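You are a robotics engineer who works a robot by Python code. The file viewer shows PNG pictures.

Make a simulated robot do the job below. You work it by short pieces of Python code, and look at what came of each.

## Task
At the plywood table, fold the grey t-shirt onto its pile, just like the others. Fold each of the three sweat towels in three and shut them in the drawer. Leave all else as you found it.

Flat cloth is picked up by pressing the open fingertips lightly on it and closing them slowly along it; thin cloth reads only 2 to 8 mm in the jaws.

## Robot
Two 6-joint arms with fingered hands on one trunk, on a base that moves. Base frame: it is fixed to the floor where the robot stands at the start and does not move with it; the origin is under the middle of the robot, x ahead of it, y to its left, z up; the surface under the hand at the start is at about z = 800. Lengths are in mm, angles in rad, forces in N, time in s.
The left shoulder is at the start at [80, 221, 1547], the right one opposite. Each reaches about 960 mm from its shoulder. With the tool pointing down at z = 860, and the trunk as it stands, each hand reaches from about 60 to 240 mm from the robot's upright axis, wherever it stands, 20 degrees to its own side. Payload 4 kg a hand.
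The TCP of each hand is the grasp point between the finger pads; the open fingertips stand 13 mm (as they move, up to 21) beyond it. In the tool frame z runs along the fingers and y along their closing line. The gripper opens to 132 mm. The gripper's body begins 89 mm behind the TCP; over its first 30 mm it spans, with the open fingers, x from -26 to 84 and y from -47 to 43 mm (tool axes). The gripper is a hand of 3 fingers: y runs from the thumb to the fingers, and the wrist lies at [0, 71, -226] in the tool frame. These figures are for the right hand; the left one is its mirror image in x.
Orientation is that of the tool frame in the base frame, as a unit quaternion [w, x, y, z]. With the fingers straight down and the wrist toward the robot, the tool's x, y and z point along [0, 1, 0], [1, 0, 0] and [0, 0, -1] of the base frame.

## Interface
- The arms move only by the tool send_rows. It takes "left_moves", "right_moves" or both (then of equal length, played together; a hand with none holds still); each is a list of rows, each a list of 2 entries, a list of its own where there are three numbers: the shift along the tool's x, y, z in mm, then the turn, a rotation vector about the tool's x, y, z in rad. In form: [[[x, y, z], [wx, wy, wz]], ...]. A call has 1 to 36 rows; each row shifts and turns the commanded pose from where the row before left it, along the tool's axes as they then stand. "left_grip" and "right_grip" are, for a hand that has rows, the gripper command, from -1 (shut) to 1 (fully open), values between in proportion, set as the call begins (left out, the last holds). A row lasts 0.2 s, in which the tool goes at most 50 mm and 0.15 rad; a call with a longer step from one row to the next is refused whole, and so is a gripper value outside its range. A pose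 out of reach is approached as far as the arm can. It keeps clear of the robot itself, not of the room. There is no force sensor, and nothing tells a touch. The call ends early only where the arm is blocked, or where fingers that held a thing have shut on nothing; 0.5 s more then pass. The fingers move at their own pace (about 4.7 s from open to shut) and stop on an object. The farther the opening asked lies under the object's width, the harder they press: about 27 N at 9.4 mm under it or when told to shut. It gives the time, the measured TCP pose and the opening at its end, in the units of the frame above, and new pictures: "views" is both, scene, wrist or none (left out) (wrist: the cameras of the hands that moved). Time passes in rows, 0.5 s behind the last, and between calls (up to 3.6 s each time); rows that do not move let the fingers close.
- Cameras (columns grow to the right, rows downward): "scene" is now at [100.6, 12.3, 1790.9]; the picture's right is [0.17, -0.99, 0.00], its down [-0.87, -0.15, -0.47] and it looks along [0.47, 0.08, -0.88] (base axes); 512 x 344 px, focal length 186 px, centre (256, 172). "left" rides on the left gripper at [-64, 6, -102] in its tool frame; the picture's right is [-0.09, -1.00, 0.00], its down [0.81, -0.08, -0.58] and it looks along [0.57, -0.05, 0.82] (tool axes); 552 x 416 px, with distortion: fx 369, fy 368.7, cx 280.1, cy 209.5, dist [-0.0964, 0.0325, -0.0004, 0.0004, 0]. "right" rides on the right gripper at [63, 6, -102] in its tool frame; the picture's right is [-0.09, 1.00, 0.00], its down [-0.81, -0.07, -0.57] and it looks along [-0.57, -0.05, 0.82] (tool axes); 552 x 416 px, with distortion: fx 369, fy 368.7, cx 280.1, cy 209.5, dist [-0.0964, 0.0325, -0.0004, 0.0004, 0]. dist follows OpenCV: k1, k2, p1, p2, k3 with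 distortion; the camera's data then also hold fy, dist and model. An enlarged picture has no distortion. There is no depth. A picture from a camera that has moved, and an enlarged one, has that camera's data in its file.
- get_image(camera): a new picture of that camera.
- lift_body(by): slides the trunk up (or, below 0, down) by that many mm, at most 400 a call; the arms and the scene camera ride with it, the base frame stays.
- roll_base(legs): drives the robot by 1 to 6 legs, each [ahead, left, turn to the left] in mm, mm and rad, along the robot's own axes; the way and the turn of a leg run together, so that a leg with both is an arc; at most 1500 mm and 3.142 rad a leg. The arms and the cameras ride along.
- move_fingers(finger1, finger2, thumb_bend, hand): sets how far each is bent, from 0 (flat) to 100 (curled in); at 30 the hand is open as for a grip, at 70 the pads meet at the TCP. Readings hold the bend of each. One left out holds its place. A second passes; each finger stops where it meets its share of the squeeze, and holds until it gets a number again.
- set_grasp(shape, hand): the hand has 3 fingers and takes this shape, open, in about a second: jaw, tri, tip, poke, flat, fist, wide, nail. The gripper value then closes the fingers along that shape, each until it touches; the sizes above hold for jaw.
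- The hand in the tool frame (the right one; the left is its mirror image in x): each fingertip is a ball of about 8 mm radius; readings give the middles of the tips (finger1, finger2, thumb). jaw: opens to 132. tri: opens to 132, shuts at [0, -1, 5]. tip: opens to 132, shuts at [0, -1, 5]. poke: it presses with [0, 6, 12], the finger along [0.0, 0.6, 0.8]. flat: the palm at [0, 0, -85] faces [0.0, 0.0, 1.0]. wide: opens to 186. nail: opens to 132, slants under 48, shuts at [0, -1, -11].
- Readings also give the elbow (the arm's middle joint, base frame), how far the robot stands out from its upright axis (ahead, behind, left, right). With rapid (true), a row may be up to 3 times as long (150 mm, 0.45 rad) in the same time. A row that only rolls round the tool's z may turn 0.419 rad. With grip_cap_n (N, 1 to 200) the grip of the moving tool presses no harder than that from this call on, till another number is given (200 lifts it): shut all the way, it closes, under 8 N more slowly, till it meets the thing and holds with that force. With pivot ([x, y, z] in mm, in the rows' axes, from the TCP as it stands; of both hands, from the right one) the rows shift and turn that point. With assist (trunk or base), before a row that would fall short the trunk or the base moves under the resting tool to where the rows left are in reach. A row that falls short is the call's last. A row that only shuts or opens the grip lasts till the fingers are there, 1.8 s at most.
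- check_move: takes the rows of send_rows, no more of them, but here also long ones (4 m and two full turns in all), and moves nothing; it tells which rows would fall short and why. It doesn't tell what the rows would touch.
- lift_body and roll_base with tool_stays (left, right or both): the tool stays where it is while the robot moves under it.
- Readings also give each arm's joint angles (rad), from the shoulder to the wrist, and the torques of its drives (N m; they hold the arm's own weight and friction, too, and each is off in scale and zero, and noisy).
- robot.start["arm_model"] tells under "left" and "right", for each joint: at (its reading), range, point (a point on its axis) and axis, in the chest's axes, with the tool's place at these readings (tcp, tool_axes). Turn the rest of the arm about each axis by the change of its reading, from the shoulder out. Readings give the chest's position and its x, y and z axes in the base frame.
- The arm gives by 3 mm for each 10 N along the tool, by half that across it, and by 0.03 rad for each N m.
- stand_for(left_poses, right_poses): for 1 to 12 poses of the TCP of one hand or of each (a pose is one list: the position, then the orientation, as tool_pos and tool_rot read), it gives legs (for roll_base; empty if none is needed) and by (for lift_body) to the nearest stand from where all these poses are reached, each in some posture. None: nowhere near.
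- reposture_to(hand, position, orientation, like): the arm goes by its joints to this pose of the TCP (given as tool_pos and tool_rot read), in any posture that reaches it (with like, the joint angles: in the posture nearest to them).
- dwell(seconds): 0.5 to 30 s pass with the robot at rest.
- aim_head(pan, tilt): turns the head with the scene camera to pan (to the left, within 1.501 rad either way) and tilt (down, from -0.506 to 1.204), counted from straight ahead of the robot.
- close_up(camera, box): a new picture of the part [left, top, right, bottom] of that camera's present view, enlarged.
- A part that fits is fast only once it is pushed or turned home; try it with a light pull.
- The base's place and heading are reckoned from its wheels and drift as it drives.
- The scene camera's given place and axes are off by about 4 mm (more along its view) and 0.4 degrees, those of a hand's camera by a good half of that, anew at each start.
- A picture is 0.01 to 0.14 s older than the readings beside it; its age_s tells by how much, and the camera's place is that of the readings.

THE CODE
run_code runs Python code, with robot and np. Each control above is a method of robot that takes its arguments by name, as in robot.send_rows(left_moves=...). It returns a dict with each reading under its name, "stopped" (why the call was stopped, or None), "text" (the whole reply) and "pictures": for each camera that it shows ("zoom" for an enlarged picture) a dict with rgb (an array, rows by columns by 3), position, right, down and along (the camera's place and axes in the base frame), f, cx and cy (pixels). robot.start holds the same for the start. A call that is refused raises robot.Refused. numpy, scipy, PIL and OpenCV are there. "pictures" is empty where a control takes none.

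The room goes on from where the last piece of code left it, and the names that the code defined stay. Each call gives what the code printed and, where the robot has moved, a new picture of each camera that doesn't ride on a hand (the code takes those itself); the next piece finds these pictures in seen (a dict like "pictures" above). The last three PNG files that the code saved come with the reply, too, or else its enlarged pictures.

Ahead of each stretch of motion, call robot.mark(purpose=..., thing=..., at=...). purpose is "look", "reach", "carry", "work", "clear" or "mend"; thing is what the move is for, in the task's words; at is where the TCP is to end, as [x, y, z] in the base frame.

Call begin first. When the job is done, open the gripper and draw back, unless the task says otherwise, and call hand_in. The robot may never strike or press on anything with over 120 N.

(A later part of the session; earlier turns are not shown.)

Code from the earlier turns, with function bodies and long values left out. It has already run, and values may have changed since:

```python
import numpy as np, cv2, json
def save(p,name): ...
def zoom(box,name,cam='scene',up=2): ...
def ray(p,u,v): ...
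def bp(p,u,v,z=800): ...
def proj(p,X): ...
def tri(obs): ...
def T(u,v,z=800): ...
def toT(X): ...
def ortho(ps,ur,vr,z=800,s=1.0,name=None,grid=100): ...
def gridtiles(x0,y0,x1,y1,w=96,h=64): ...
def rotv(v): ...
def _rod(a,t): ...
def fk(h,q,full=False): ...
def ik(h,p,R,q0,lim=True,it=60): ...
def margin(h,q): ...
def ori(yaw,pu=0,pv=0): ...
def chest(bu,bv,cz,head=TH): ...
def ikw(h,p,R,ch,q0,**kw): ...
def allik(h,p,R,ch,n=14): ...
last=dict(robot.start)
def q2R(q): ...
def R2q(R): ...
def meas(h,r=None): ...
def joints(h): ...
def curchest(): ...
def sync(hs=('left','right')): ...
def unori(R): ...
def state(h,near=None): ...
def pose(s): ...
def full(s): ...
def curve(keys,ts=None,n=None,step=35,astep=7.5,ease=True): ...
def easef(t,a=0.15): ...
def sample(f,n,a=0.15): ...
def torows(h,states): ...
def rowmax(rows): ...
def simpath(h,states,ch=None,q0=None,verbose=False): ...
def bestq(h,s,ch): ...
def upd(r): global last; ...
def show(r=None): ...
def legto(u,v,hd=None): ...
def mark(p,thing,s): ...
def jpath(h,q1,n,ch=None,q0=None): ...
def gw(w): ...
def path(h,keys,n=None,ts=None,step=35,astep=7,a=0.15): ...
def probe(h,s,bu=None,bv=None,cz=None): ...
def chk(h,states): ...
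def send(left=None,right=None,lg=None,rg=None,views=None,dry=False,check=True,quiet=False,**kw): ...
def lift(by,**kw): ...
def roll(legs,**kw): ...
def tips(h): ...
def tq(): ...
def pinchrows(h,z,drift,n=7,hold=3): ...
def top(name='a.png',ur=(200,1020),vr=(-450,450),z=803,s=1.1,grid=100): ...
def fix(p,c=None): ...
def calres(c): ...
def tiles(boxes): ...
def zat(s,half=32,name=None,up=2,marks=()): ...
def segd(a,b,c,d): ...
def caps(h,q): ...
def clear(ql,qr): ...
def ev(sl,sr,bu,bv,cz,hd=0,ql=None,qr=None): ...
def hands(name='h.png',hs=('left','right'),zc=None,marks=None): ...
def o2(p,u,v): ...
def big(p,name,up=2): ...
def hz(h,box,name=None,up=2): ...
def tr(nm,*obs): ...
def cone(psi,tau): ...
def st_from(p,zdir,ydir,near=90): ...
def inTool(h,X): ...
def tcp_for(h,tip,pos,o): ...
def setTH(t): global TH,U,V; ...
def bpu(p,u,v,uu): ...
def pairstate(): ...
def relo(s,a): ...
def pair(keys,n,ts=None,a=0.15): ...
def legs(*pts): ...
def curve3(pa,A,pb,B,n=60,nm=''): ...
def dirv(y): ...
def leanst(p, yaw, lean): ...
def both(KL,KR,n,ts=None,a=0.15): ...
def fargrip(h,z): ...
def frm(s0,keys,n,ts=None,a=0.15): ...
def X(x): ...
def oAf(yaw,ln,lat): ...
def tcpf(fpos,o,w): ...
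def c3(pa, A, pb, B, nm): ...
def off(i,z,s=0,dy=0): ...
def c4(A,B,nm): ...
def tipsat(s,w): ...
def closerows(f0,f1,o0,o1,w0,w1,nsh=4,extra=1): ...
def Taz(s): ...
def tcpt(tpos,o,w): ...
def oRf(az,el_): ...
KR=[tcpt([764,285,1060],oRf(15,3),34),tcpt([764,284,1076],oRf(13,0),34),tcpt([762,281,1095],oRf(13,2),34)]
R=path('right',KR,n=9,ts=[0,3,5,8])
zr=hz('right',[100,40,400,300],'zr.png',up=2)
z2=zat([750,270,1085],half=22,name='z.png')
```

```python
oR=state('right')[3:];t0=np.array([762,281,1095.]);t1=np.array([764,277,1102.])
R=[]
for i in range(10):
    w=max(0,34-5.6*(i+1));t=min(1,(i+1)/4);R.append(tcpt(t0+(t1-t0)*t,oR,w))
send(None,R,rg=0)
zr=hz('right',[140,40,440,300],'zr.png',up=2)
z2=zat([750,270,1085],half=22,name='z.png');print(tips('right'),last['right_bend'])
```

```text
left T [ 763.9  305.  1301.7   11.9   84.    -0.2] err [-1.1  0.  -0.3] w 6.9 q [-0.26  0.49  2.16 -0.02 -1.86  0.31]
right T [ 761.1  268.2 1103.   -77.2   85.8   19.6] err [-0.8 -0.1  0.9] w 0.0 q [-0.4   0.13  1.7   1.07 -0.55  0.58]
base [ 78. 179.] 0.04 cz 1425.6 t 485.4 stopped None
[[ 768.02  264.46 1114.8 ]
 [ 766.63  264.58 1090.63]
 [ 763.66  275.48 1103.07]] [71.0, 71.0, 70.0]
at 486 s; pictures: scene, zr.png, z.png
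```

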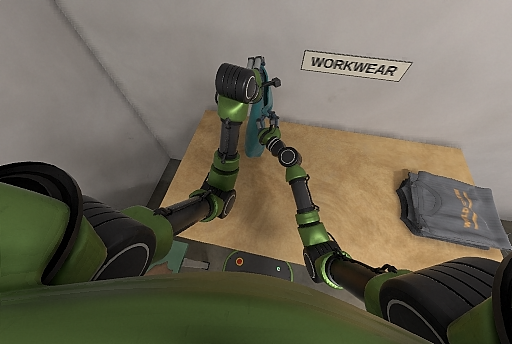

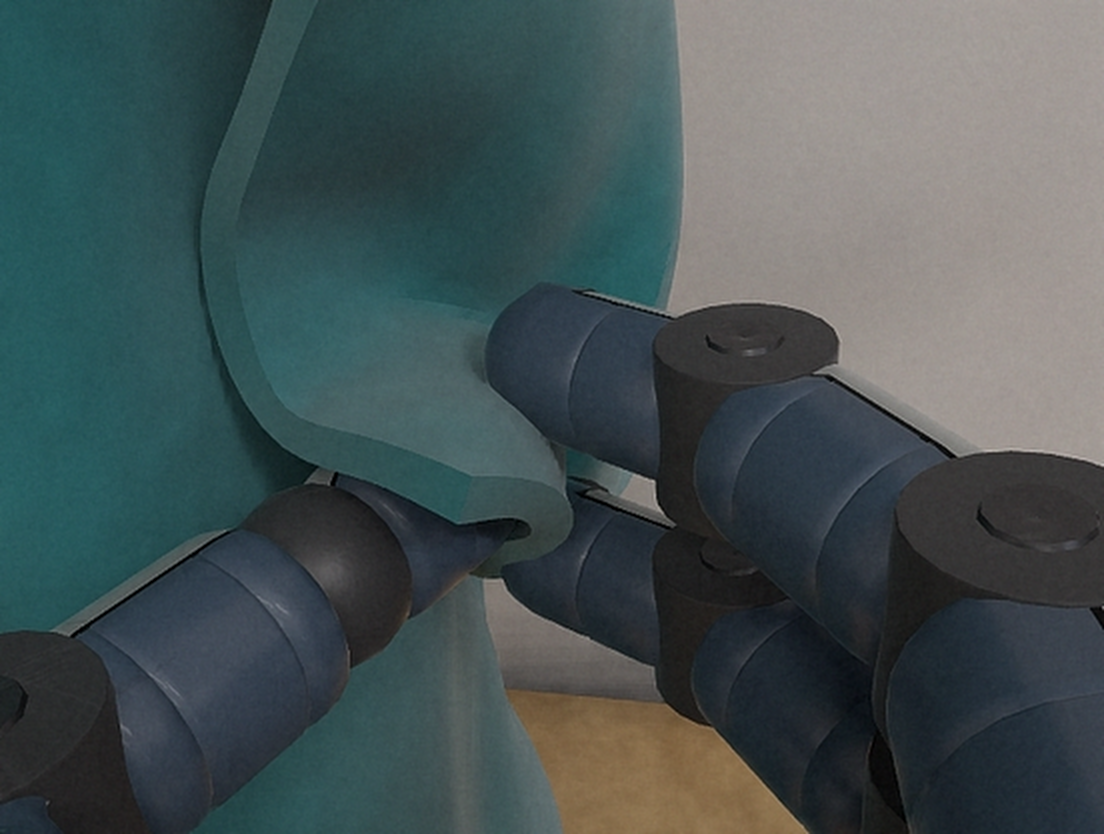

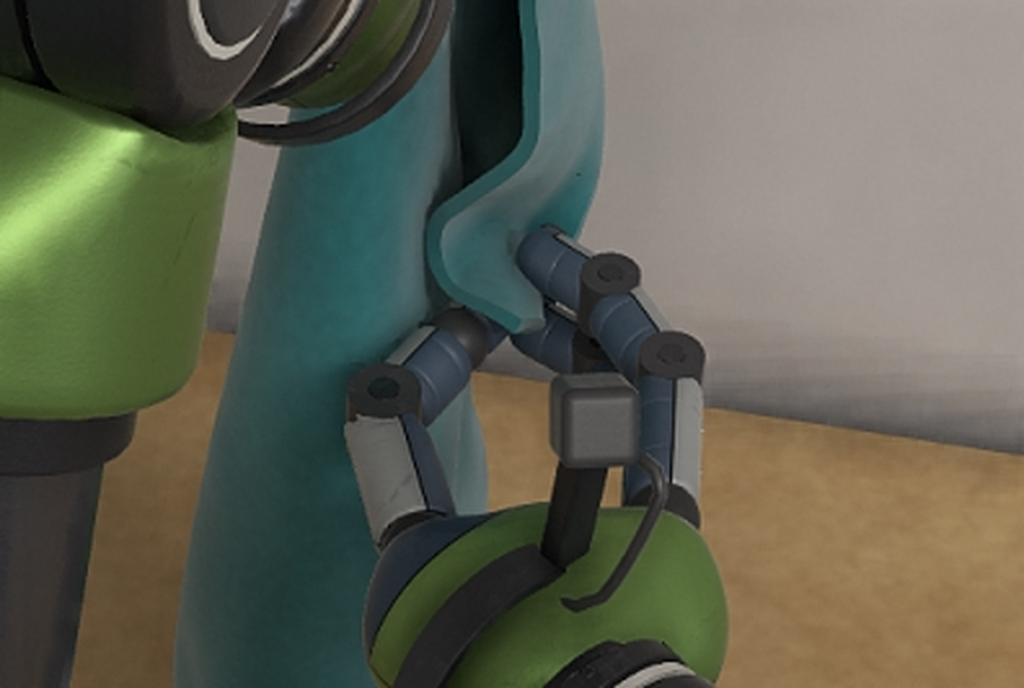

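```python
KL=[[795,298,1292,28,76,-5],[825,287,1275,45,66,-10]]
KR=[[775,200,1103,-72,80,18],[800,112,1165,-58,72,14],[825,65,1265,-45,66,10]]
L=path('left',KL,n=18);R=path('right',KR,n=18)
print([round(np.linalg.norm(l[:3]-r[:3])) for l,r in zip(L,R)])
send(L,R,dry=True)
mark('work','teal sweat towel',KR[-1])
send(L,R)
H=hands('h.png');H=hands('h.png');zs=zat([830,175,1080],half=64,name='z.png')
```

```text
[204, 205, 209, 214, 220, 224, 225, 224, 223, 222, 221, 220, 220, 220, 220, 221, 222, 222]
left 18 rows max [4.59 0.05] {'q': array([-0.11,  0.66,  1.82,  0.61, -1.78,  0.88]), 'margin': array([1.62, 1.5 , 0.43, 2.25, 0.15, 2.13]), 'err': np.float64(0.0003), 'elbow': 1114, 'dq': np.float64(0.05)}
right 18 rows max [20.99  0.06] {'q': array([ 0.01,  0.61,  1.9 ,  0.64, -1.81,  0.87]), 'margin': array([1.48, 1.29, 0.64, 1.79, 0.2 , 2.14]), 'err': np.float64(0.0001), 'elbow': 1059, 'dq': np.float64(0.1)}
every row is in reach
left T [ 824.1  286.8 1275.2   45.2   66.1   -9.6] err [-0.9 -0.2  0.2] w 6.9 q [-0.12  0.65  1.85  0.61 -1.79  0.89]
right T [ 823.8   64.5 1265.4  -45.    66.    10.2] err [-1.2 -0.5  0.4] w 0.0 q [ 0.01  0.6   1.93  0.64 -1.82  0.88]
base [ 78. 179.] 0.04 cz 1425.6 t 494.1 stopped None
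at 495 s; pictures: scene, h.png, z.png
```

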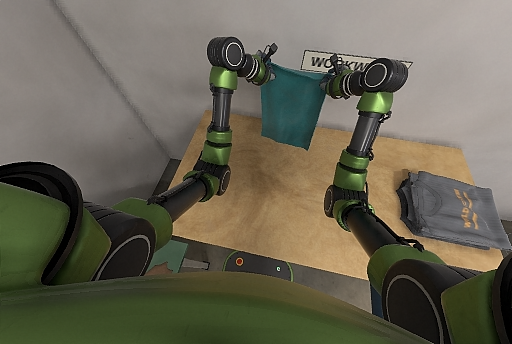

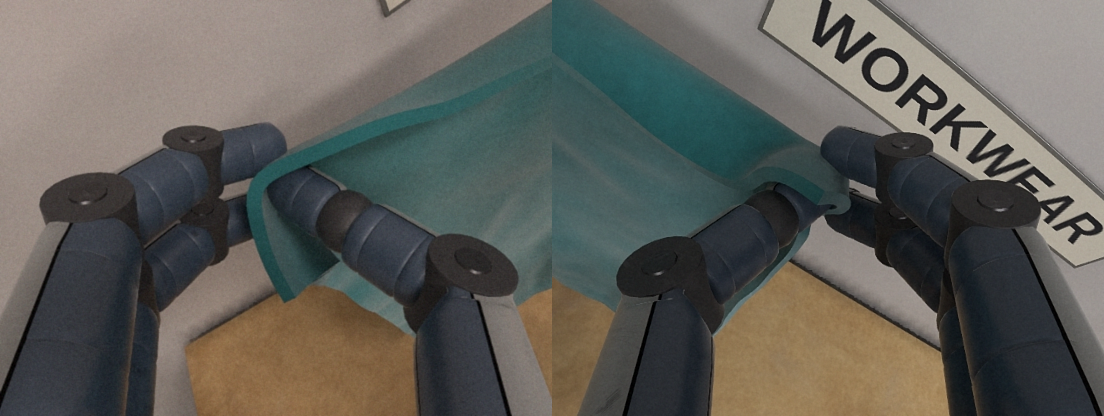

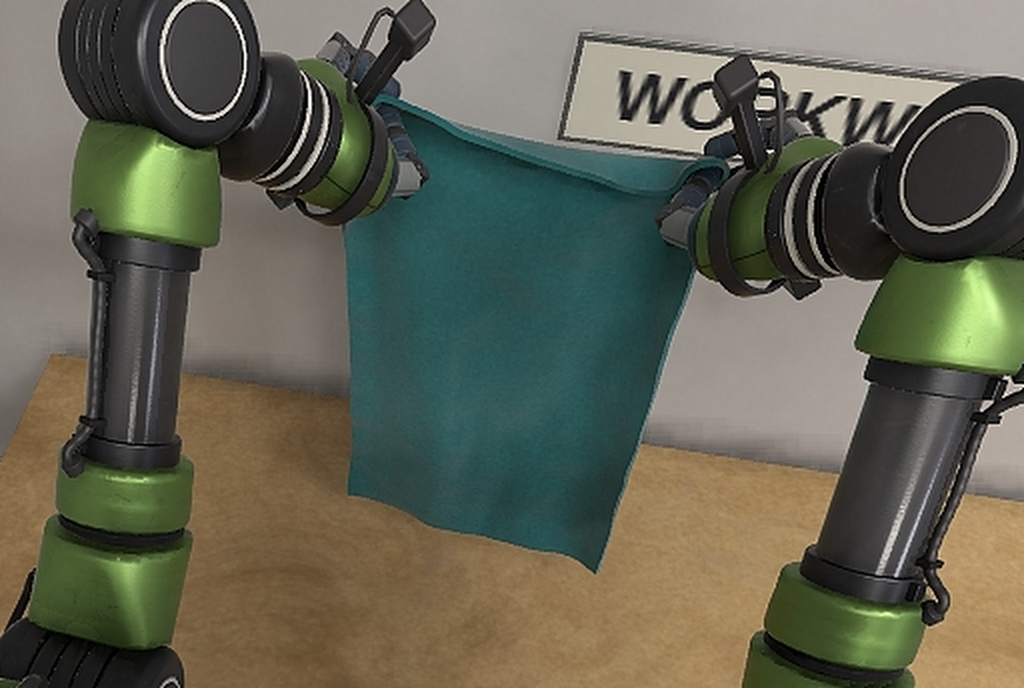

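```python
for pt in [(349,494),(597,573)]: print([toT(bp(*o2(zs,*pt),z)).round() for z in (850,870)])
K=[[818,176,1212,0,222, 45,63,-10,-45,63,10],[765,176,1135,0,222, 45,58,-10,-45,58,10],[605,176,990,0,222, 45,46,-10,-45,46,10],[445,176,885,0,222, 45,34,-10,-45,34,10]]
L,R=pair(K,24)
send(L,R,dry=True)
mark('work','teal sweat towel',K[-1][:3])
send(L,R)
H=hands('h.png');S=top('a.png',ur=(330,950),vr=(-70,430),z=804,s=1.6,grid=50)
```

```text
[array([850., 306., 850.]), array([834., 303., 870.])]
[array([802.,  42., 850.]), array([786.,  46., 870.])]
left 24 rows max [28.6   0.03] {'q': array([-0.18, -0.44,  2.18,  0.63, -1.59,  0.79]), 'margin': array([1.69, 0.71, 0.39, 2.23, 0.23, 2.13]), 'err': np.float64(0.0), 'elbow': 1049, 'dq': np.float64(0.06)}
right 24 rows max [28.6   0.03] {'q': array([-0.02, -0.5 ,  2.21,  0.64, -1.62,  0.71]), 'margin': array([1.85, 0.65, 0.35, 2.22, 0.2 , 2.14]), 'err': np.float64(0.0003), 'elbow': 1049, 'dq': np.float64(0.06)}
every row is in reach
left T [445.1 286.3 884.8  44.9  34.   -9.9] err [ 0.1 -0.7 -0.2] w 7.0 q [-0.19 -0.44  2.18  0.62 -1.59  0.8 ]
right T [444.4  64.2 884.3 -45.1  34.1  10.1] err [-0.6 -0.8 -0.7] w 0.0 q [-0.01 -0.51  2.21  0.64 -1.62  0.7 ]
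base [ 78. 179.] 0.04 cz 1425.6 t 503.6 stopped None
at 504 s; pictures: scene, h.png, a.png
```

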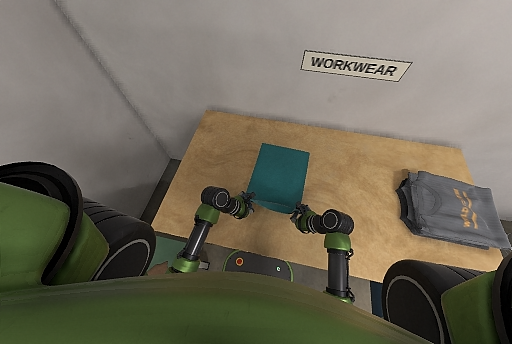

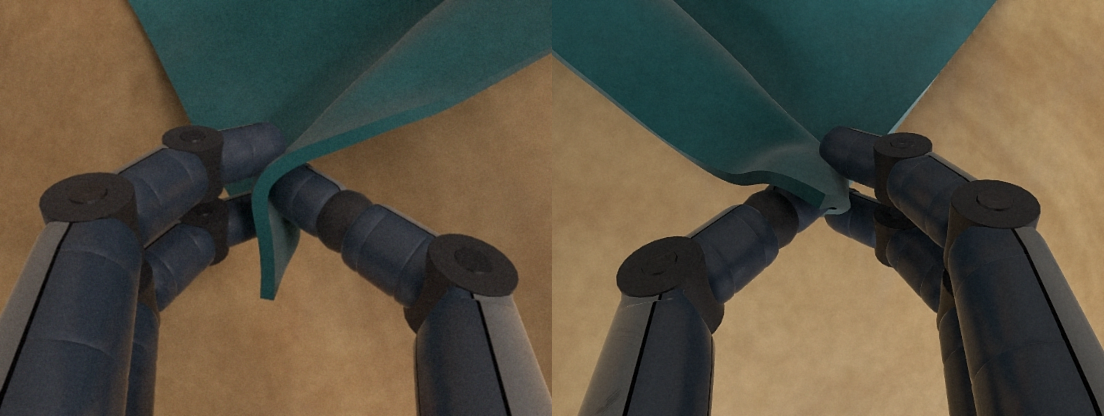

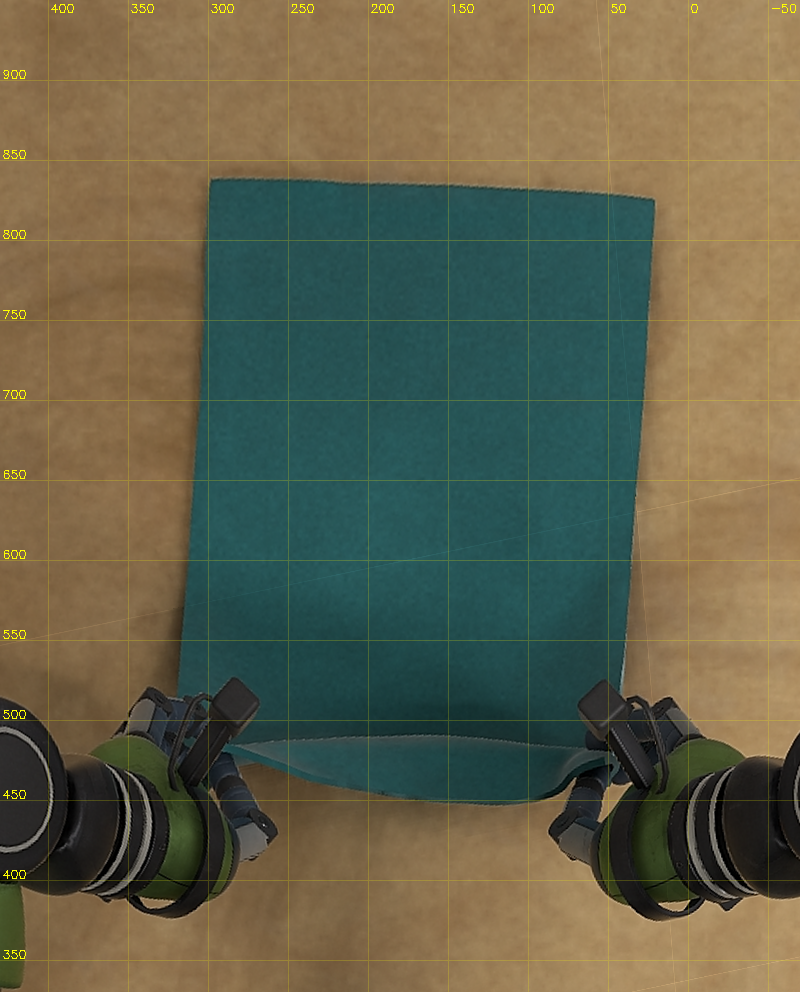

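```python
def X(x): return [831.5-x*0.998,160-8.5+0.058*x]
K=[X(345)+[902,-2,222, 48,31,-10,-48,31,10],X(292)+[908,-4,222, 54,24,-12,-56,22,12],X(236)+[874,-6,222, 58,14,-15,-62,10,15],X(187)+[831,-6.5,223, 60,3,-18,-66,-3,18]]
L,R=pair(K,16)
send(L,R,dry=True)
```

```text
left 16 rows max [19.02  0.06] {'q': array([-0.06,  0.52,  0.89,  0.87, -1.84,  0.92]), 'margin': array([1.69, 0.73, 0.4 , 1.99, 0.12, 1.98]), 'err': np.float64(0.0001), 'elbow': 1050, 'dq': np.float64(0.16)}
right 16 rows max [17.46  0.09] {'q': array([ 0.14,  0.33,  1.18,  0.97, -1.82,  1.24]), 'margin': array([1.73, 0.67, 0.36, 1.9 , 0.17, 1.75]), 'err': np.float64(0.0), 'elbow': 1049, 'dq': np.float64(0.14)}
every row is in reach
at 504 s; pictures: scene
```

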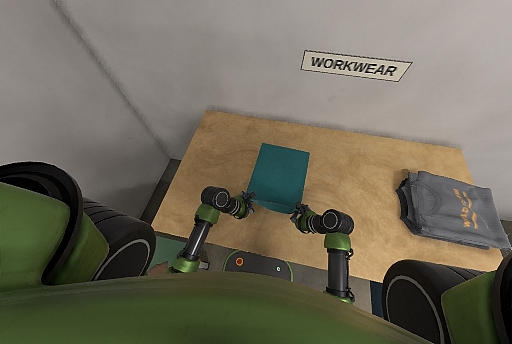

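```python
mark('work','teal sweat towel',K[-1][:3])
send(L,R)
H=hands('h.png');S=top('a.png',ur=(430,900),vr=(-80,420),z=808,s=1.8,grid=50)
```

```text
left T [658.1 272.9 830.3  53.6   1.2 -18.1] err [ 0.6 -0.2 -0.7] w 7.0 q [-0.06  0.49  0.95  0.87 -1.85  0.94]
right T [632.1  51.1 830.9 -72.3  -0.6  18.5] err [-0.2 -0.5 -0.1] w 0.0 q [ 0.14  0.3   1.22  0.97 -1.83  1.24]
base [ 78. 179.] 0.04 cz 1425.6 t 507.3 stopped None
at 507 s; pictures: scene, h.png, a.png
```

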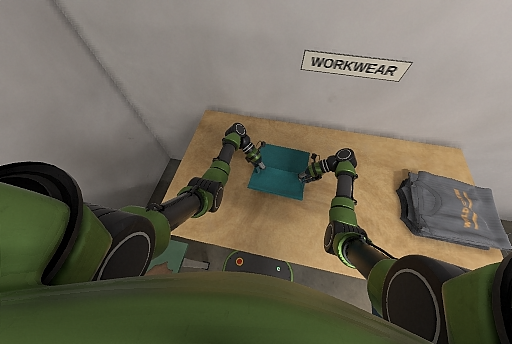

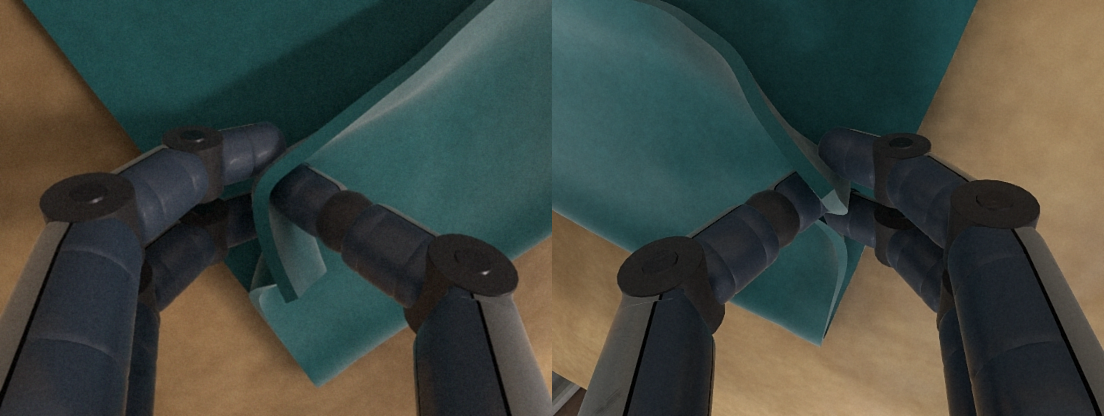

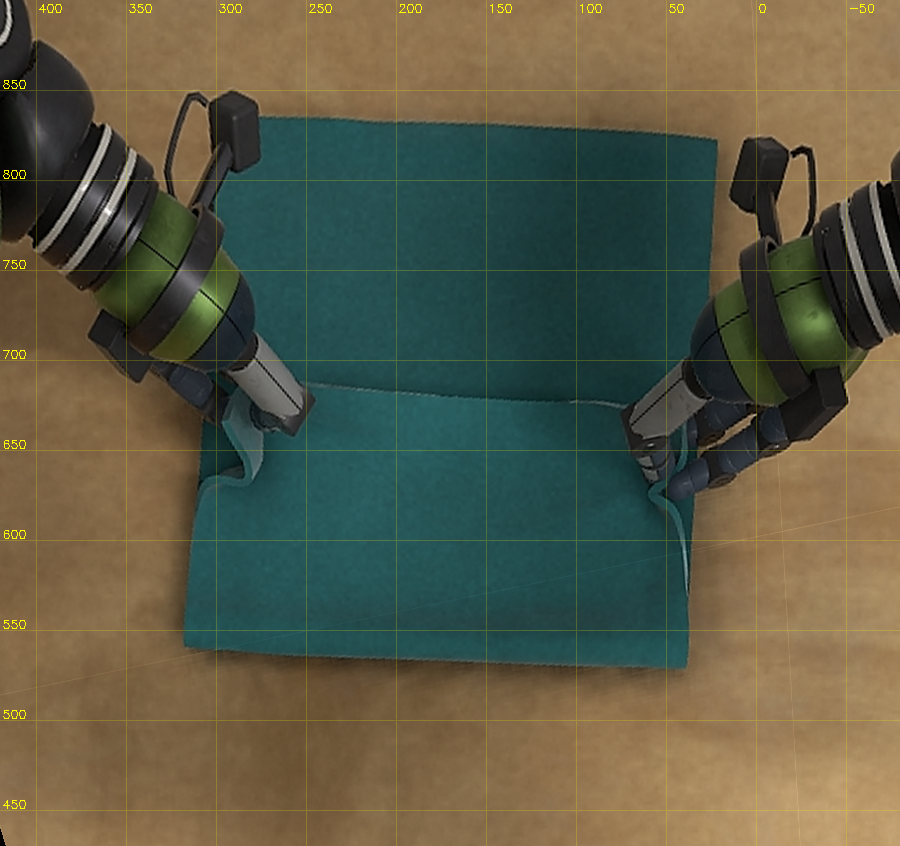

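```python
a=state('left');b=state('right')
offs=[(1,0),(4,0),(7,1),(10,3),(13,7),(16,14),(19,22)]
L=[a+np.r_[dirv(50)*o,z,0,0,0] for o,z in offs];R=[b+np.r_[dirv(-50)*o*0.9,z,0,0,0] for o,z in offs]
mark('clear','teal sweat towel',L[-1])
send(L,R,lg=32,rg=32)
H=hands('h.png');zs=zat([660,170,810],half=30,name='z.png')
```

```text
left T [669.9 287.5 852.7  53.6   1.2 -18.1] err [ 0.2 -0.2 -0.3] w 32.2 q [-0.03  0.52  0.97  0.88 -1.9   0.96]
right T [643.5  37.8 852.1 -72.6  -0.9  18.3] err [ 0.2 -0.6 -0.9] w 33.7 q [ 0.17  0.34  1.24  0.98 -1.88  1.27]
base [ 78. 179.] 0.04 cz 1425.6 t 509.9 stopped None
at 510 s; pictures: scene, h.png, z.png
```

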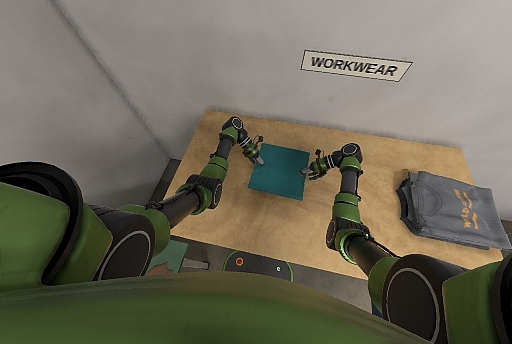

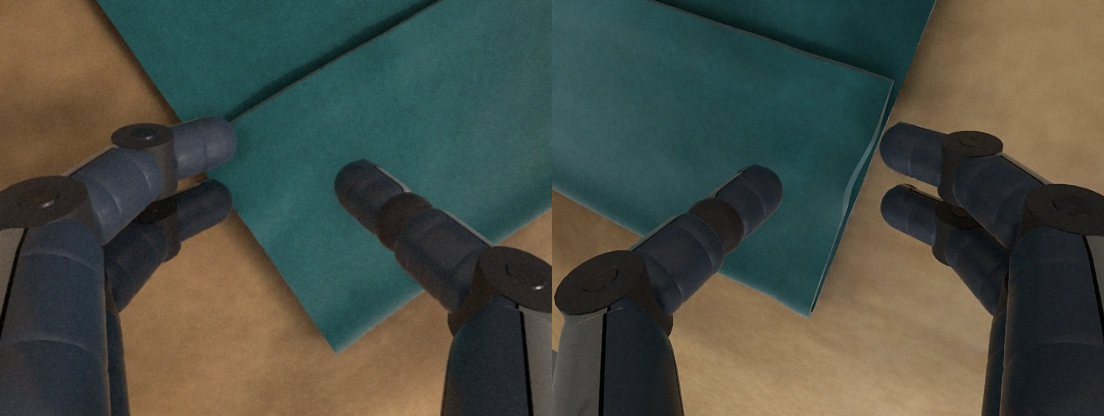

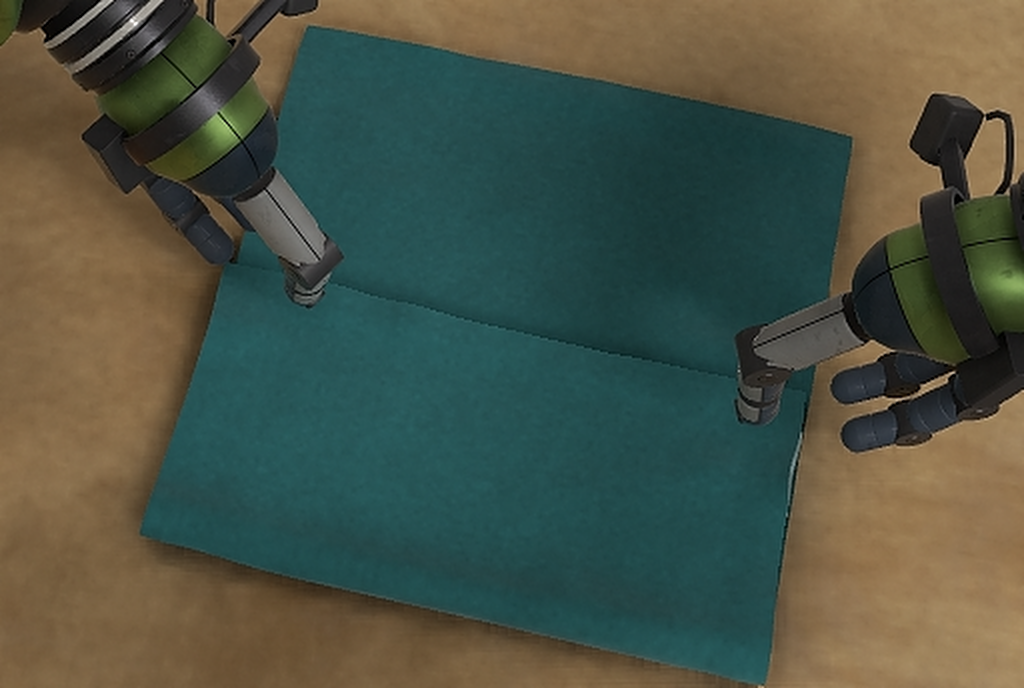

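```python
pts={}
for nm,pt,z in [('FL',(308,27),805),('FR',(852,137),805),('eL',(228,262),810),('eM',(520,332),810),('eR',(806,391),810),('NL',(139,531),810),('NR',(765,686),810)]:
    pts[nm]=toT(bp(*o2(zs,*pt),z));print(nm,pts[nm].round(1))
ax=dirv(-3);ay=dirv(87);FL=pts['FL'][:2];FR=pts['FR'][:2]
def fargrip(h,z):
    if h=='left': th=FL-42*ay+3*ax;yaw=151
    else: th=FR+41*ay+3*ax;yaw=-156
    return leanst(np.r_[th+24.5*dirv(yaw),z],yaw,-2)
gL,gR=fargrip('left',835),fargrip('right',835);print(gL,gR)
for h,g in (('left',gL),('right',gR)):
    g=g.copy();g[2]=815;q,e=ikw(h,*pose(g),curchest(),np.array([-0.14,0.67,0.68,0.28,-0.73,2.69]));print(h,q,e,margin(h,q))
L=path('left',[[740,285,872,100,2,-9],gL],n=15);R=path('right',[[725,45,872,-112,0,9],gR],n=15)
send(L,R,dry=True)
```

```text
FL [836.1 298.  805. ]
FR [824.7  21.3 805. ]
eL [687.6 308.4 810. ]
eM [678.2 166.8 810. ]
eR [674.3  33.3 810. ]
NL [542.8 318.2 810. ]
NR [527.2  39.2 810. ]
[815.49 267.83 835.   151.    -1.75   0.97] [ 807.45   52.14  835.   -156.     -1.83   -0.81]
left [-0.22  1.02  0.03  0.46 -0.42  2.46] 0.04563942512116675 [1.65 1.14 0.   2.4  1.59 0.54]
right [-0.06  0.66  0.69  0.28 -0.74  2.68] 0.00019252286412635474 [1.8  1.5  0.66 2.58 1.27 0.32]
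left 15 rows max [14.29  0.14] {'q': array([-0.22,  0.9 ,  0.3 ,  0.37, -0.6 ,  2.57]), 'margin': array([1.65, 1.27, 0.27, 1.95, 0.13, 0.43]), 'err': np.float64(0.0002), 'elbow': 1123, 'dq': np.float64(0.18)}
right 15 rows max [14.62  0.12] {'q': array([-0.06,  0.63,  0.8 ,  0.26, -0.82,  2.71]), 'margin': array([1.71, 1.5 , 0.77, 1.89, 0.15, 0.29]), 'err': np.float64(0.0001), 'elbow': 1086, 'dq': np.float64(0.14)}
every row is in reach
at 510 s; pictures: scene
```

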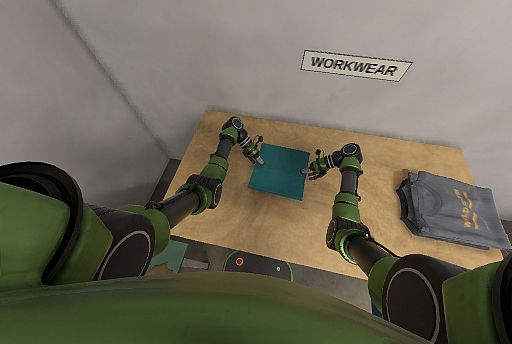

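```python
up=np.array([0,0,40,0,0,0])
L=path('left',[[740,285,872,100,3,-9],gL+up],n=15);R=path('right',[[725,45,872,-112,1,9],gR+up],n=15)
mark('reach','teal sweat towel',gL)
send(L,R,quiet=True)
lift(-42)
H=hands('h.png',zc=805)
print(tips('left'),tips('right'))
```

```text
left T [815.3 267.9 832.4 151.1  -1.8   1. ] err [0. 0. 0.] w 32.2 q [-0.22  0.74  0.74  0.26 -0.85  2.7 ]
right T [ 806.2   52.2  833.1 -155.7   -1.8   -0.8] err [0. 0. 0.] w 33.6 q [-0.06  0.58  1.02  0.24 -0.97  2.75]
base [ 78. 179.] 0.04 cz 1383.7 t 515.5 stopped None
[[799.4  289.43 828.47]
 [787.73 269.37 827.9 ]
 [837.42 255.08 827.08]] [[788.58  31.26 828.85]
 [778.69  53.45 828.96]
 [829.94  62.62 827.89]]
at 515 s; pictures: scene, h.png
```

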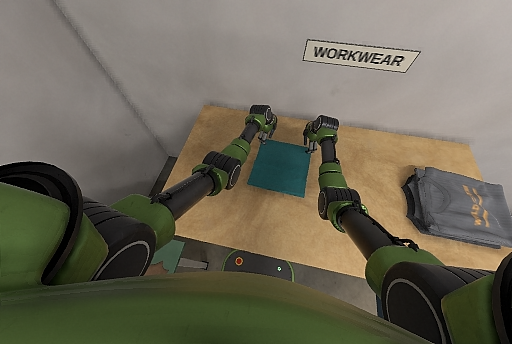

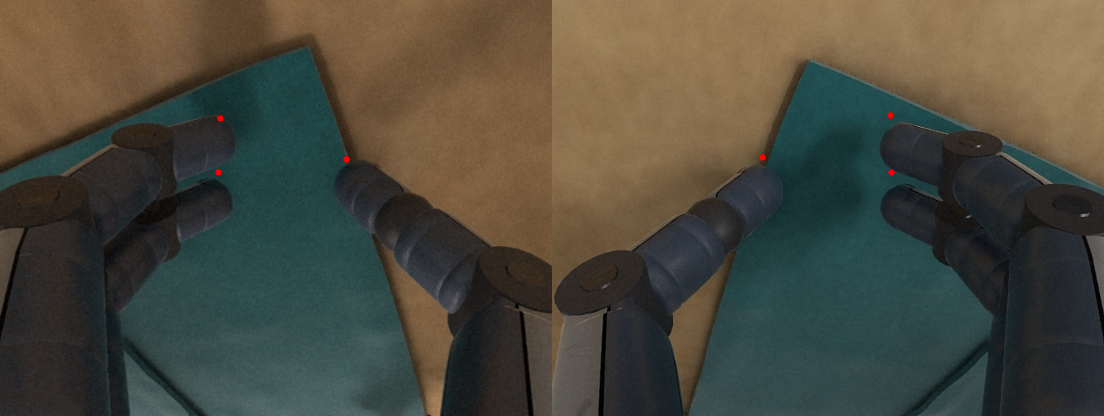

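```python
a=state('left');b=state('right')
a[:2]+=3*ay+4*ax;b[:2]+=1*ax;a[2]=b[2]=816
send(path('left',[a],n=4),path('right',[b],n=4));print(tips('left')[:,2],tips('right')[:,2])
send(pinchrows('left',815,-12,n=6),pinchrows('right',815,-12,n=6),lg=0,rg=0)
H=hands('h.png')
```

```text
left T [820.4 270.6 816.5 151.1  -1.7   1. ] err [ 0.9 -0.1  0.5] w 32.2 q [-0.21  0.79  0.6   0.29 -0.77  2.66]
right T [ 807.2   51.7  817.  -155.7   -1.8   -0.8] err [ 0.1 -0.5  1. ] w 33.6 q [-0.06  0.59  0.95  0.25 -0.92  2.73]
base [ 78. 179.] 0.04 cz 1383.7 t 516.9 stopped None
[812.56 811.95 811.2 ] [812.75 812.86 811.79]
left T [809.3 275.9 816.4 151.1  -1.7   0.9] err [ 0.4 -0.6  1.4] w 0.0 q [-0.21  0.72  0.72  0.28 -0.82  2.68]
right T [ 796.9   47.9  816.9 -155.7   -1.8   -0.8] err [0.7 0.6 1.9] w 0.0 q [-0.06  0.56  1.01  0.25 -0.94  2.74]
base [ 78. 179.] 0.04 cz 1383.7 t 519.3 stopped None
at 519 s; pictures: scene, h.png
```

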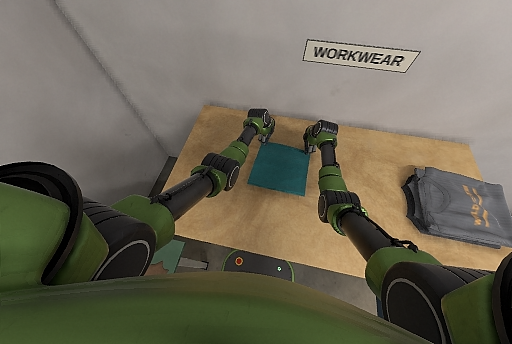

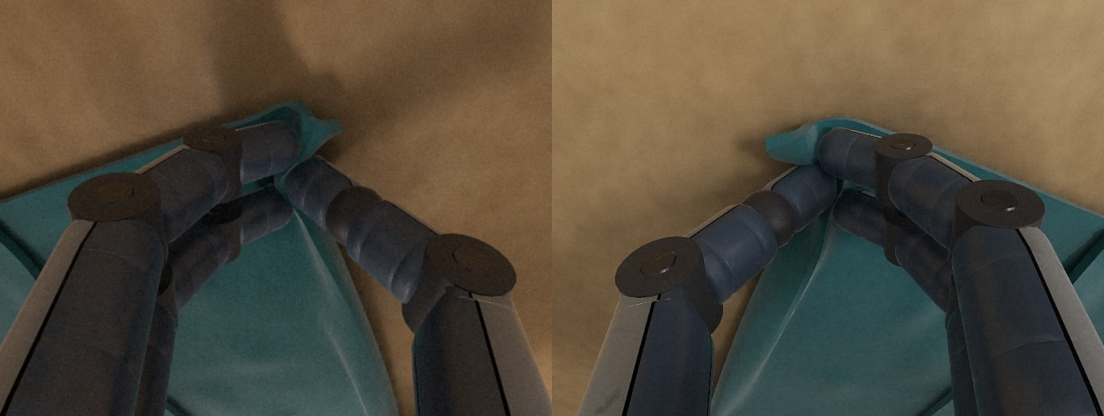

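```python
sync();c,an,sep=pairstate();print(c,an,sep)
def X(x): return [830.4-x*0.998,160.3+0.058*x]
K=[X(86)+[862,-3.1,229, 152,6,-1,-153,6,-1],X(151)+[900,-3.1,230, 151,14,-4,-152,14,-1],X(208)+[872,-3.1,230, 149,21,-7,-151,22,0],X(258)+[838,-3.1,230, 148,27,-10,-150,28,1]]
L,R=pair(K,16)
send(L,R,dry=True)
mark('work','teal sweat towel',K[-1][:3])
send(L,R)
H=hands('h.png');S=top('a.png',ur=(430,900),vr=(-80,420),z=808,s=1.8,grid=50)
```

```text
[803.13 161.88 816.65] -3.120955678632905 228.29360481625406
left 16 rows max [21.67  0.04] {'q': array([-0.17, -0.26,  1.91,  0.72, -0.62,  2.25]), 'margin': array([1.66, 0.89, 0.65, 2.14, 0.96, 0.31]), 'err': np.float64(0.0002), 'elbow': 1007, 'dq': np.float64(0.19)}
right 16 rows max [21.67  0.05] {'q': array([-0.23, -0.36,  2.01,  0.09, -0.5 ,  2.79]), 'margin': array([1.64, 0.79, 0.55, 2.62, 0.94, 0.19]), 'err': np.float64(0.0002), 'elbow': 1007, 'dq': np.float64(0.15)}
every row is in reach
left T [578.4 290.7 837.1 144.7  26.1 -11.5] err [-0.7  0.6 -0.9] w 0.0 q [-0.17 -0.27  1.92  0.72 -0.62  2.25]
right T [ 566.5   60.6  835.6 -153.3   28.    -0.7] err [-0.2  0.1 -2.4] w 0.0 q [-0.23 -0.36  2.    0.08 -0.49  2.81]
base [ 78. 179.] 0.04 cz 1383.7 t 523.9 stopped None
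at 524 s; pictures: scene, h.png, a.png
```

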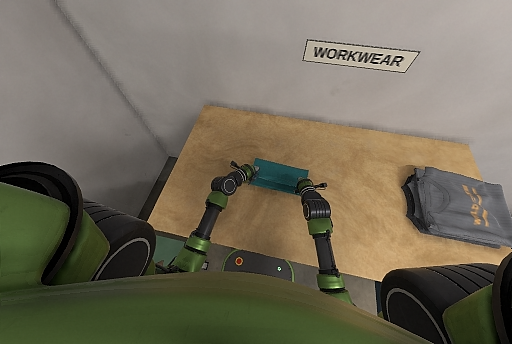

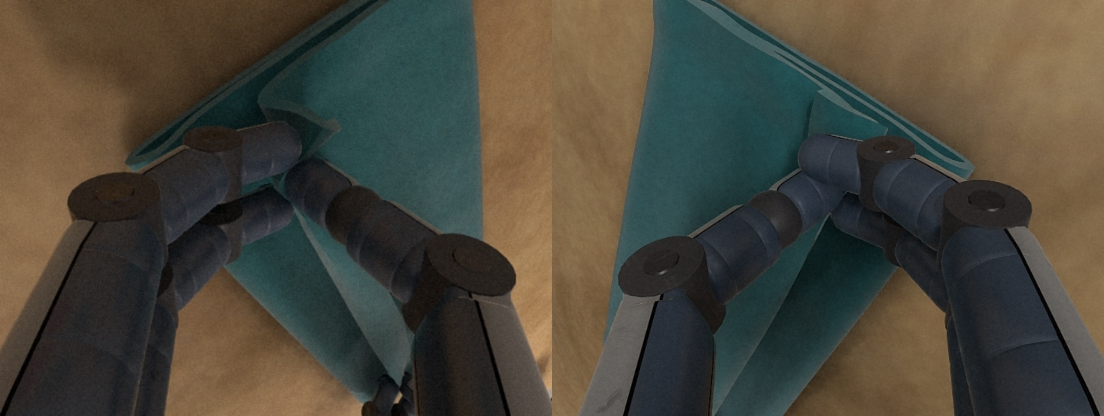

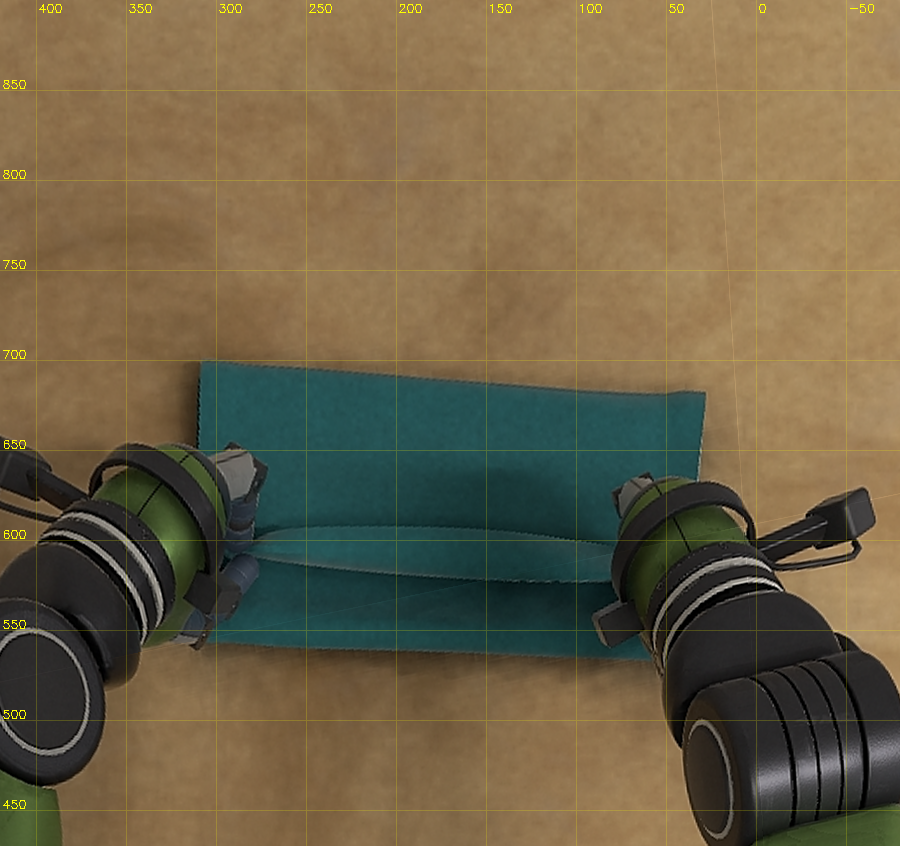

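```python
a=state('left');b=state('right')
a2=a+[-8,0,-1,0,0,0];b2=b+[-4,0,0,0,0,0]
send(path('left',[a2],n=2),path('right',[b2],n=2),quiet=True)
mark('clear','teal sweat towel',a2+[0,0,40,0,0,0])
offs=[[-2,0,0],[-5,0,1],[-8,0,2],[-11,0,4],[-13,0,8],[-13,0,16],[-10,0,26],[-4,0,36]]
L=[a2+np.r_[o,0,0,0] for o in offs];R=[b2+np.r_[o,0,0,0] for o in offs]
send(L,R,lg=44,rg=44)
H=hands('h.png');S=top('a.png',ur=(430,800),vr=(-80,420),z=815,s=1.8,grid=50)
```

```text
left T [565.8 290.7 871.5 144.7  26.1 -11.5] err [-1.4  0.6 -1.5] w 45.2 q [-0.17 -0.3   2.05  0.63 -0.69  2.36]
right T [ 558.2   60.6  871.4 -153.3   28.    -0.7] err [-0.5  0.1 -2.6] w 44.7 q [-0.24 -0.39  2.13  0.06 -0.59  2.84]
base [ 78. 179.] 0.04 cz 1383.7 t 526.9 stopped None
at 527 s; pictures: scene, h.png, a.png
```

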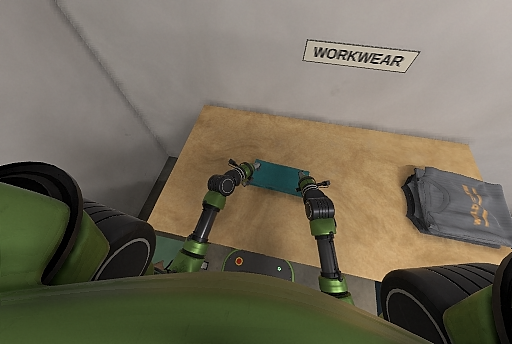

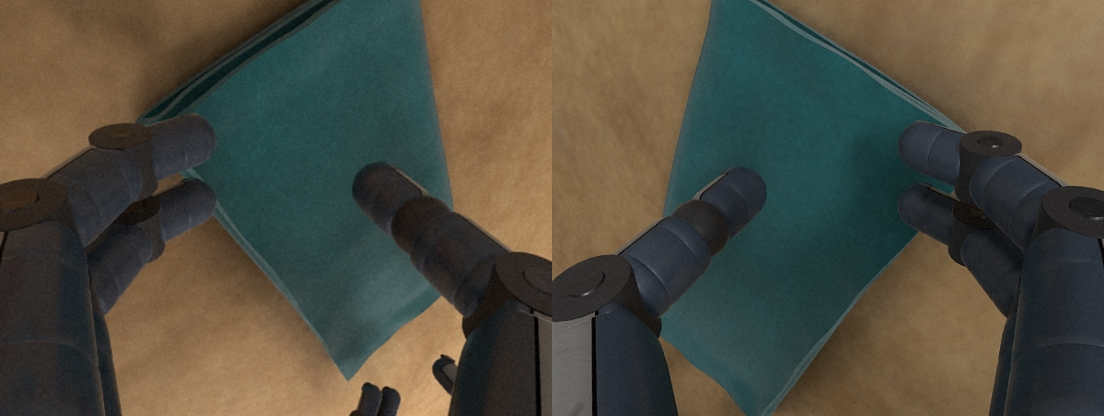

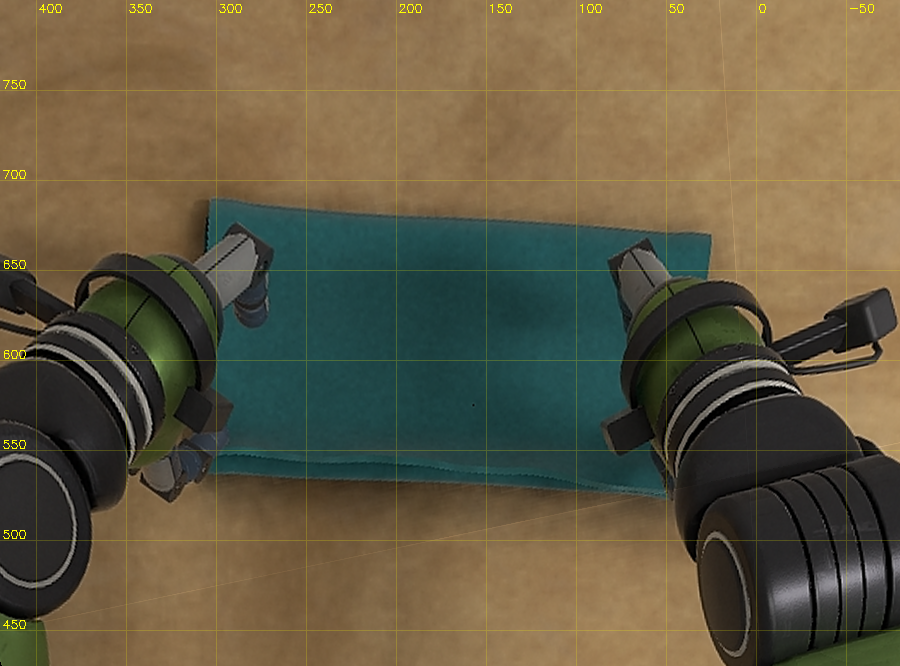

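```python
gL=np.array([671,266,820,151,-9.2,5]);gR=np.array([659,66,820,-152,-9.3,-5])
up=np.array([0,0,22,0,0,0])
L=path('left',[[640,276,868,149,5,-1],gL+up],n=10);R=path('right',[[630,64,868,-152,6,-3],gR+up],n=10)
send(L,R,dry=True)
mark('reach','teal sweat towel',gL)
send(L,R)
H=hands('h.png',zc=805);print(tips('left'),tips('right'))
```

```text
left 10 rows max [15.32  0.08] {'q': array([-0.29,  0.38,  1.38,  0.14, -1.26,  2.87]), 'margin': array([1.58, 0.89, 0.54, 2.27, 0.75, 0.13]), 'err': np.float64(0.0001), 'elbow': 1009, 'dq': np.float64(0.12)}
right 10 rows max [15.45  0.08] {'q': array([-0.14,  0.27,  1.54,  0.15, -1.32,  2.84]), 'margin': array([1.64, 0.81, 0.45, 2.71, 0.69, 0.16]), 'err': np.float64(0.0), 'elbow': 1007, 'dq': np.float64(0.12)}
every row is in reach
left T [670.3 265.9 840.7 151.2  -9.2   5.3] err [-0.7 -0.1 -1.3] w 45.2 q [-0.3   0.36  1.41  0.13 -1.27  2.88]
right T [ 658.8   65.4  840.2 -152.1   -9.1   -4.8] err [-0.2 -0.6 -1.8] w 44.7 q [-0.14  0.25  1.57  0.15 -1.32  2.84]
base [ 78. 179.] 0.04 cz 1383.7 t 529.3 stopped None
[[649.39 291.21 841.96]
 [638.53 269.79 841.92]
 [697.3  251.05 830.47]] [[637.77  41.12 840.05]
 [625.82  61.72 841.25]
 [686.01  79.28 830.67]]
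at 529 s; pictures: scene, h.png
```

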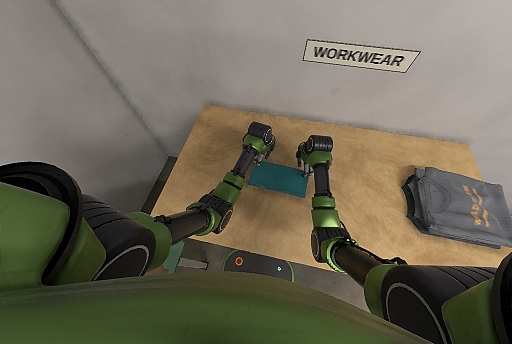

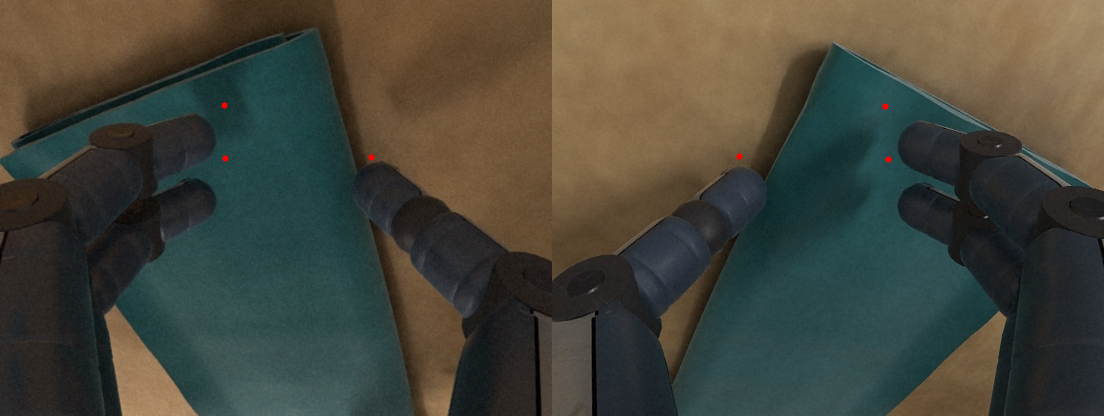

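```python
a=state('left');b=state('right');a[2]=b[2]=820.5;a[0]+=5;a[1]+=1;b[0]+=0
send(path('left',[a],n=4),path('right',[b],n=4));print(tips('left')[:,2],tips('right')[:,2])
send(pinchrows('left',821,-12,n=6,hold=4),pinchrows('right',821,-12,n=6,hold=4),lg=0,rg=0)
H=hands('h.png');tq()
```

```text
left T [675.1 267.2 819.8 151.2  -9.1   5.2] err [-0.9  0.2 -0.7] w 45.2 q [-0.29  0.37  1.33  0.13 -1.2   2.87]
right T [ 659.7   65.7  819.7 -152.    -9.    -4.8] err [ 0.7 -0.3 -0.8] w 44.7 q [-0.14  0.25  1.51  0.16 -1.26  2.83]
base [ 78. 179.] 0.04 cz 1383.8 t 530.8 stopped None
[821.   820.98 809.62] [819.48 820.66 810.25]
left T [664.4 272.7 821.4 151.2  -9.1   5.2] err [-1.1 -0.1  0.4] w 3.1 q [-0.28  0.34  1.39  0.13 -1.23  2.87]
right T [ 648.6   60.8  820.7 -152.    -9.    -4.8] err [ 0.2  0.5 -0.3] w 6.3 q [-0.13  0.22  1.55  0.16 -1.27  2.82]
base [ 78. 179.] 0.04 cz 1383.7 t 533.5 stopped None
   tq [1.52, 11.32, 0.6, 7.42, -0.03, 0.39, -0.6] [1.21, 8.95, -0.96, 6.12, -0.41, 0.42, -0.39] 
   tipz [818.34 818.31 816.92] [815.94 817.07 815.85] [71.0, 71.0, 67.0] [71.0, 71.0, 67.0]
at 534 s; pictures: scene, h.png
```

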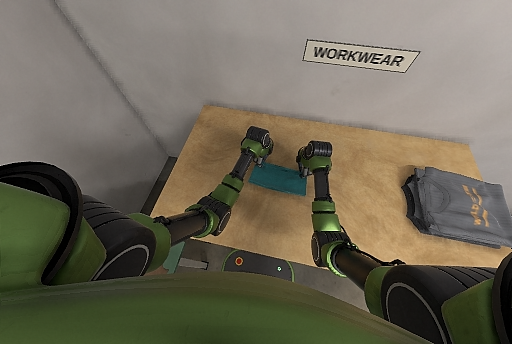

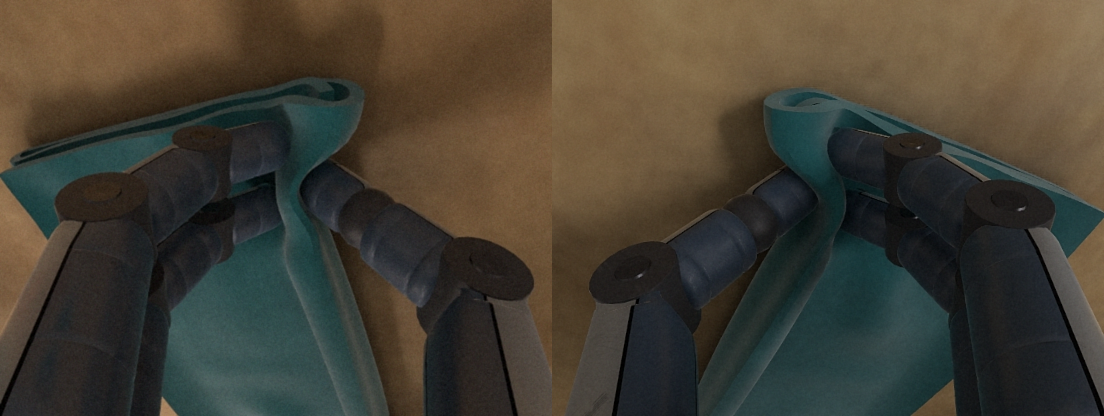

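```python
sync();c,an,sep=pairstate();print(c,an,sep)
K=[[635,170,880,-3,212, 152,-2,2,-148,-2,-2],[575,182,975,1.5,211, 145,12,0,-145,12,0]]
L,R=pair(K,12)
send(L,R,dry=True)
mark('carry','teal sweat towel',[575,182,975])
send(L,R)
H=hands('h.png');zs=zat([575,182,905],half=32,name='z.png')
```

```text
[656.48 166.76 821.05] -4.267067180269831 212.44766414343084
left 12 rows max [18.45  0.04] {'q': array([-0.29, -0.01,  2.22,  0.18, -1.35,  2.8 ]), 'margin': array([1.58, 1.14, 0.34, 2.66, 0.65, 0.14]), 'err': np.float64(0.0001), 'elbow': 1009, 'dq': np.float64(0.09)}
right 12 rows max [17.14  0.05] {'q': array([-0.18, -0.04,  2.26,  0.24, -1.37,  2.74]), 'margin': array([1.69, 1.11, 0.31, 2.62, 0.64, 0.18]), 'err': np.float64(0.0001), 'elbow': 1008, 'dq': np.float64(0.08)}
every row is in reach
left T [573.2 288.3 973.4 146.4  11.9   0.1] err [ 0.9  0.8 -1.6] w 3.4 q [-0.29 -0.02  2.23  0.18 -1.35  2.8 ]
right T [ 578.7   76.8  972.9 -143.7   11.8    0.1] err [ 0.9  0.2 -2.1] w 6.6 q [-0.18 -0.05  2.27  0.23 -1.37  2.74]
base [ 78. 179.] 0.04 cz 1383.7 t 537.5 stopped None
at 538 s; pictures: scene, h.png, z.png
```

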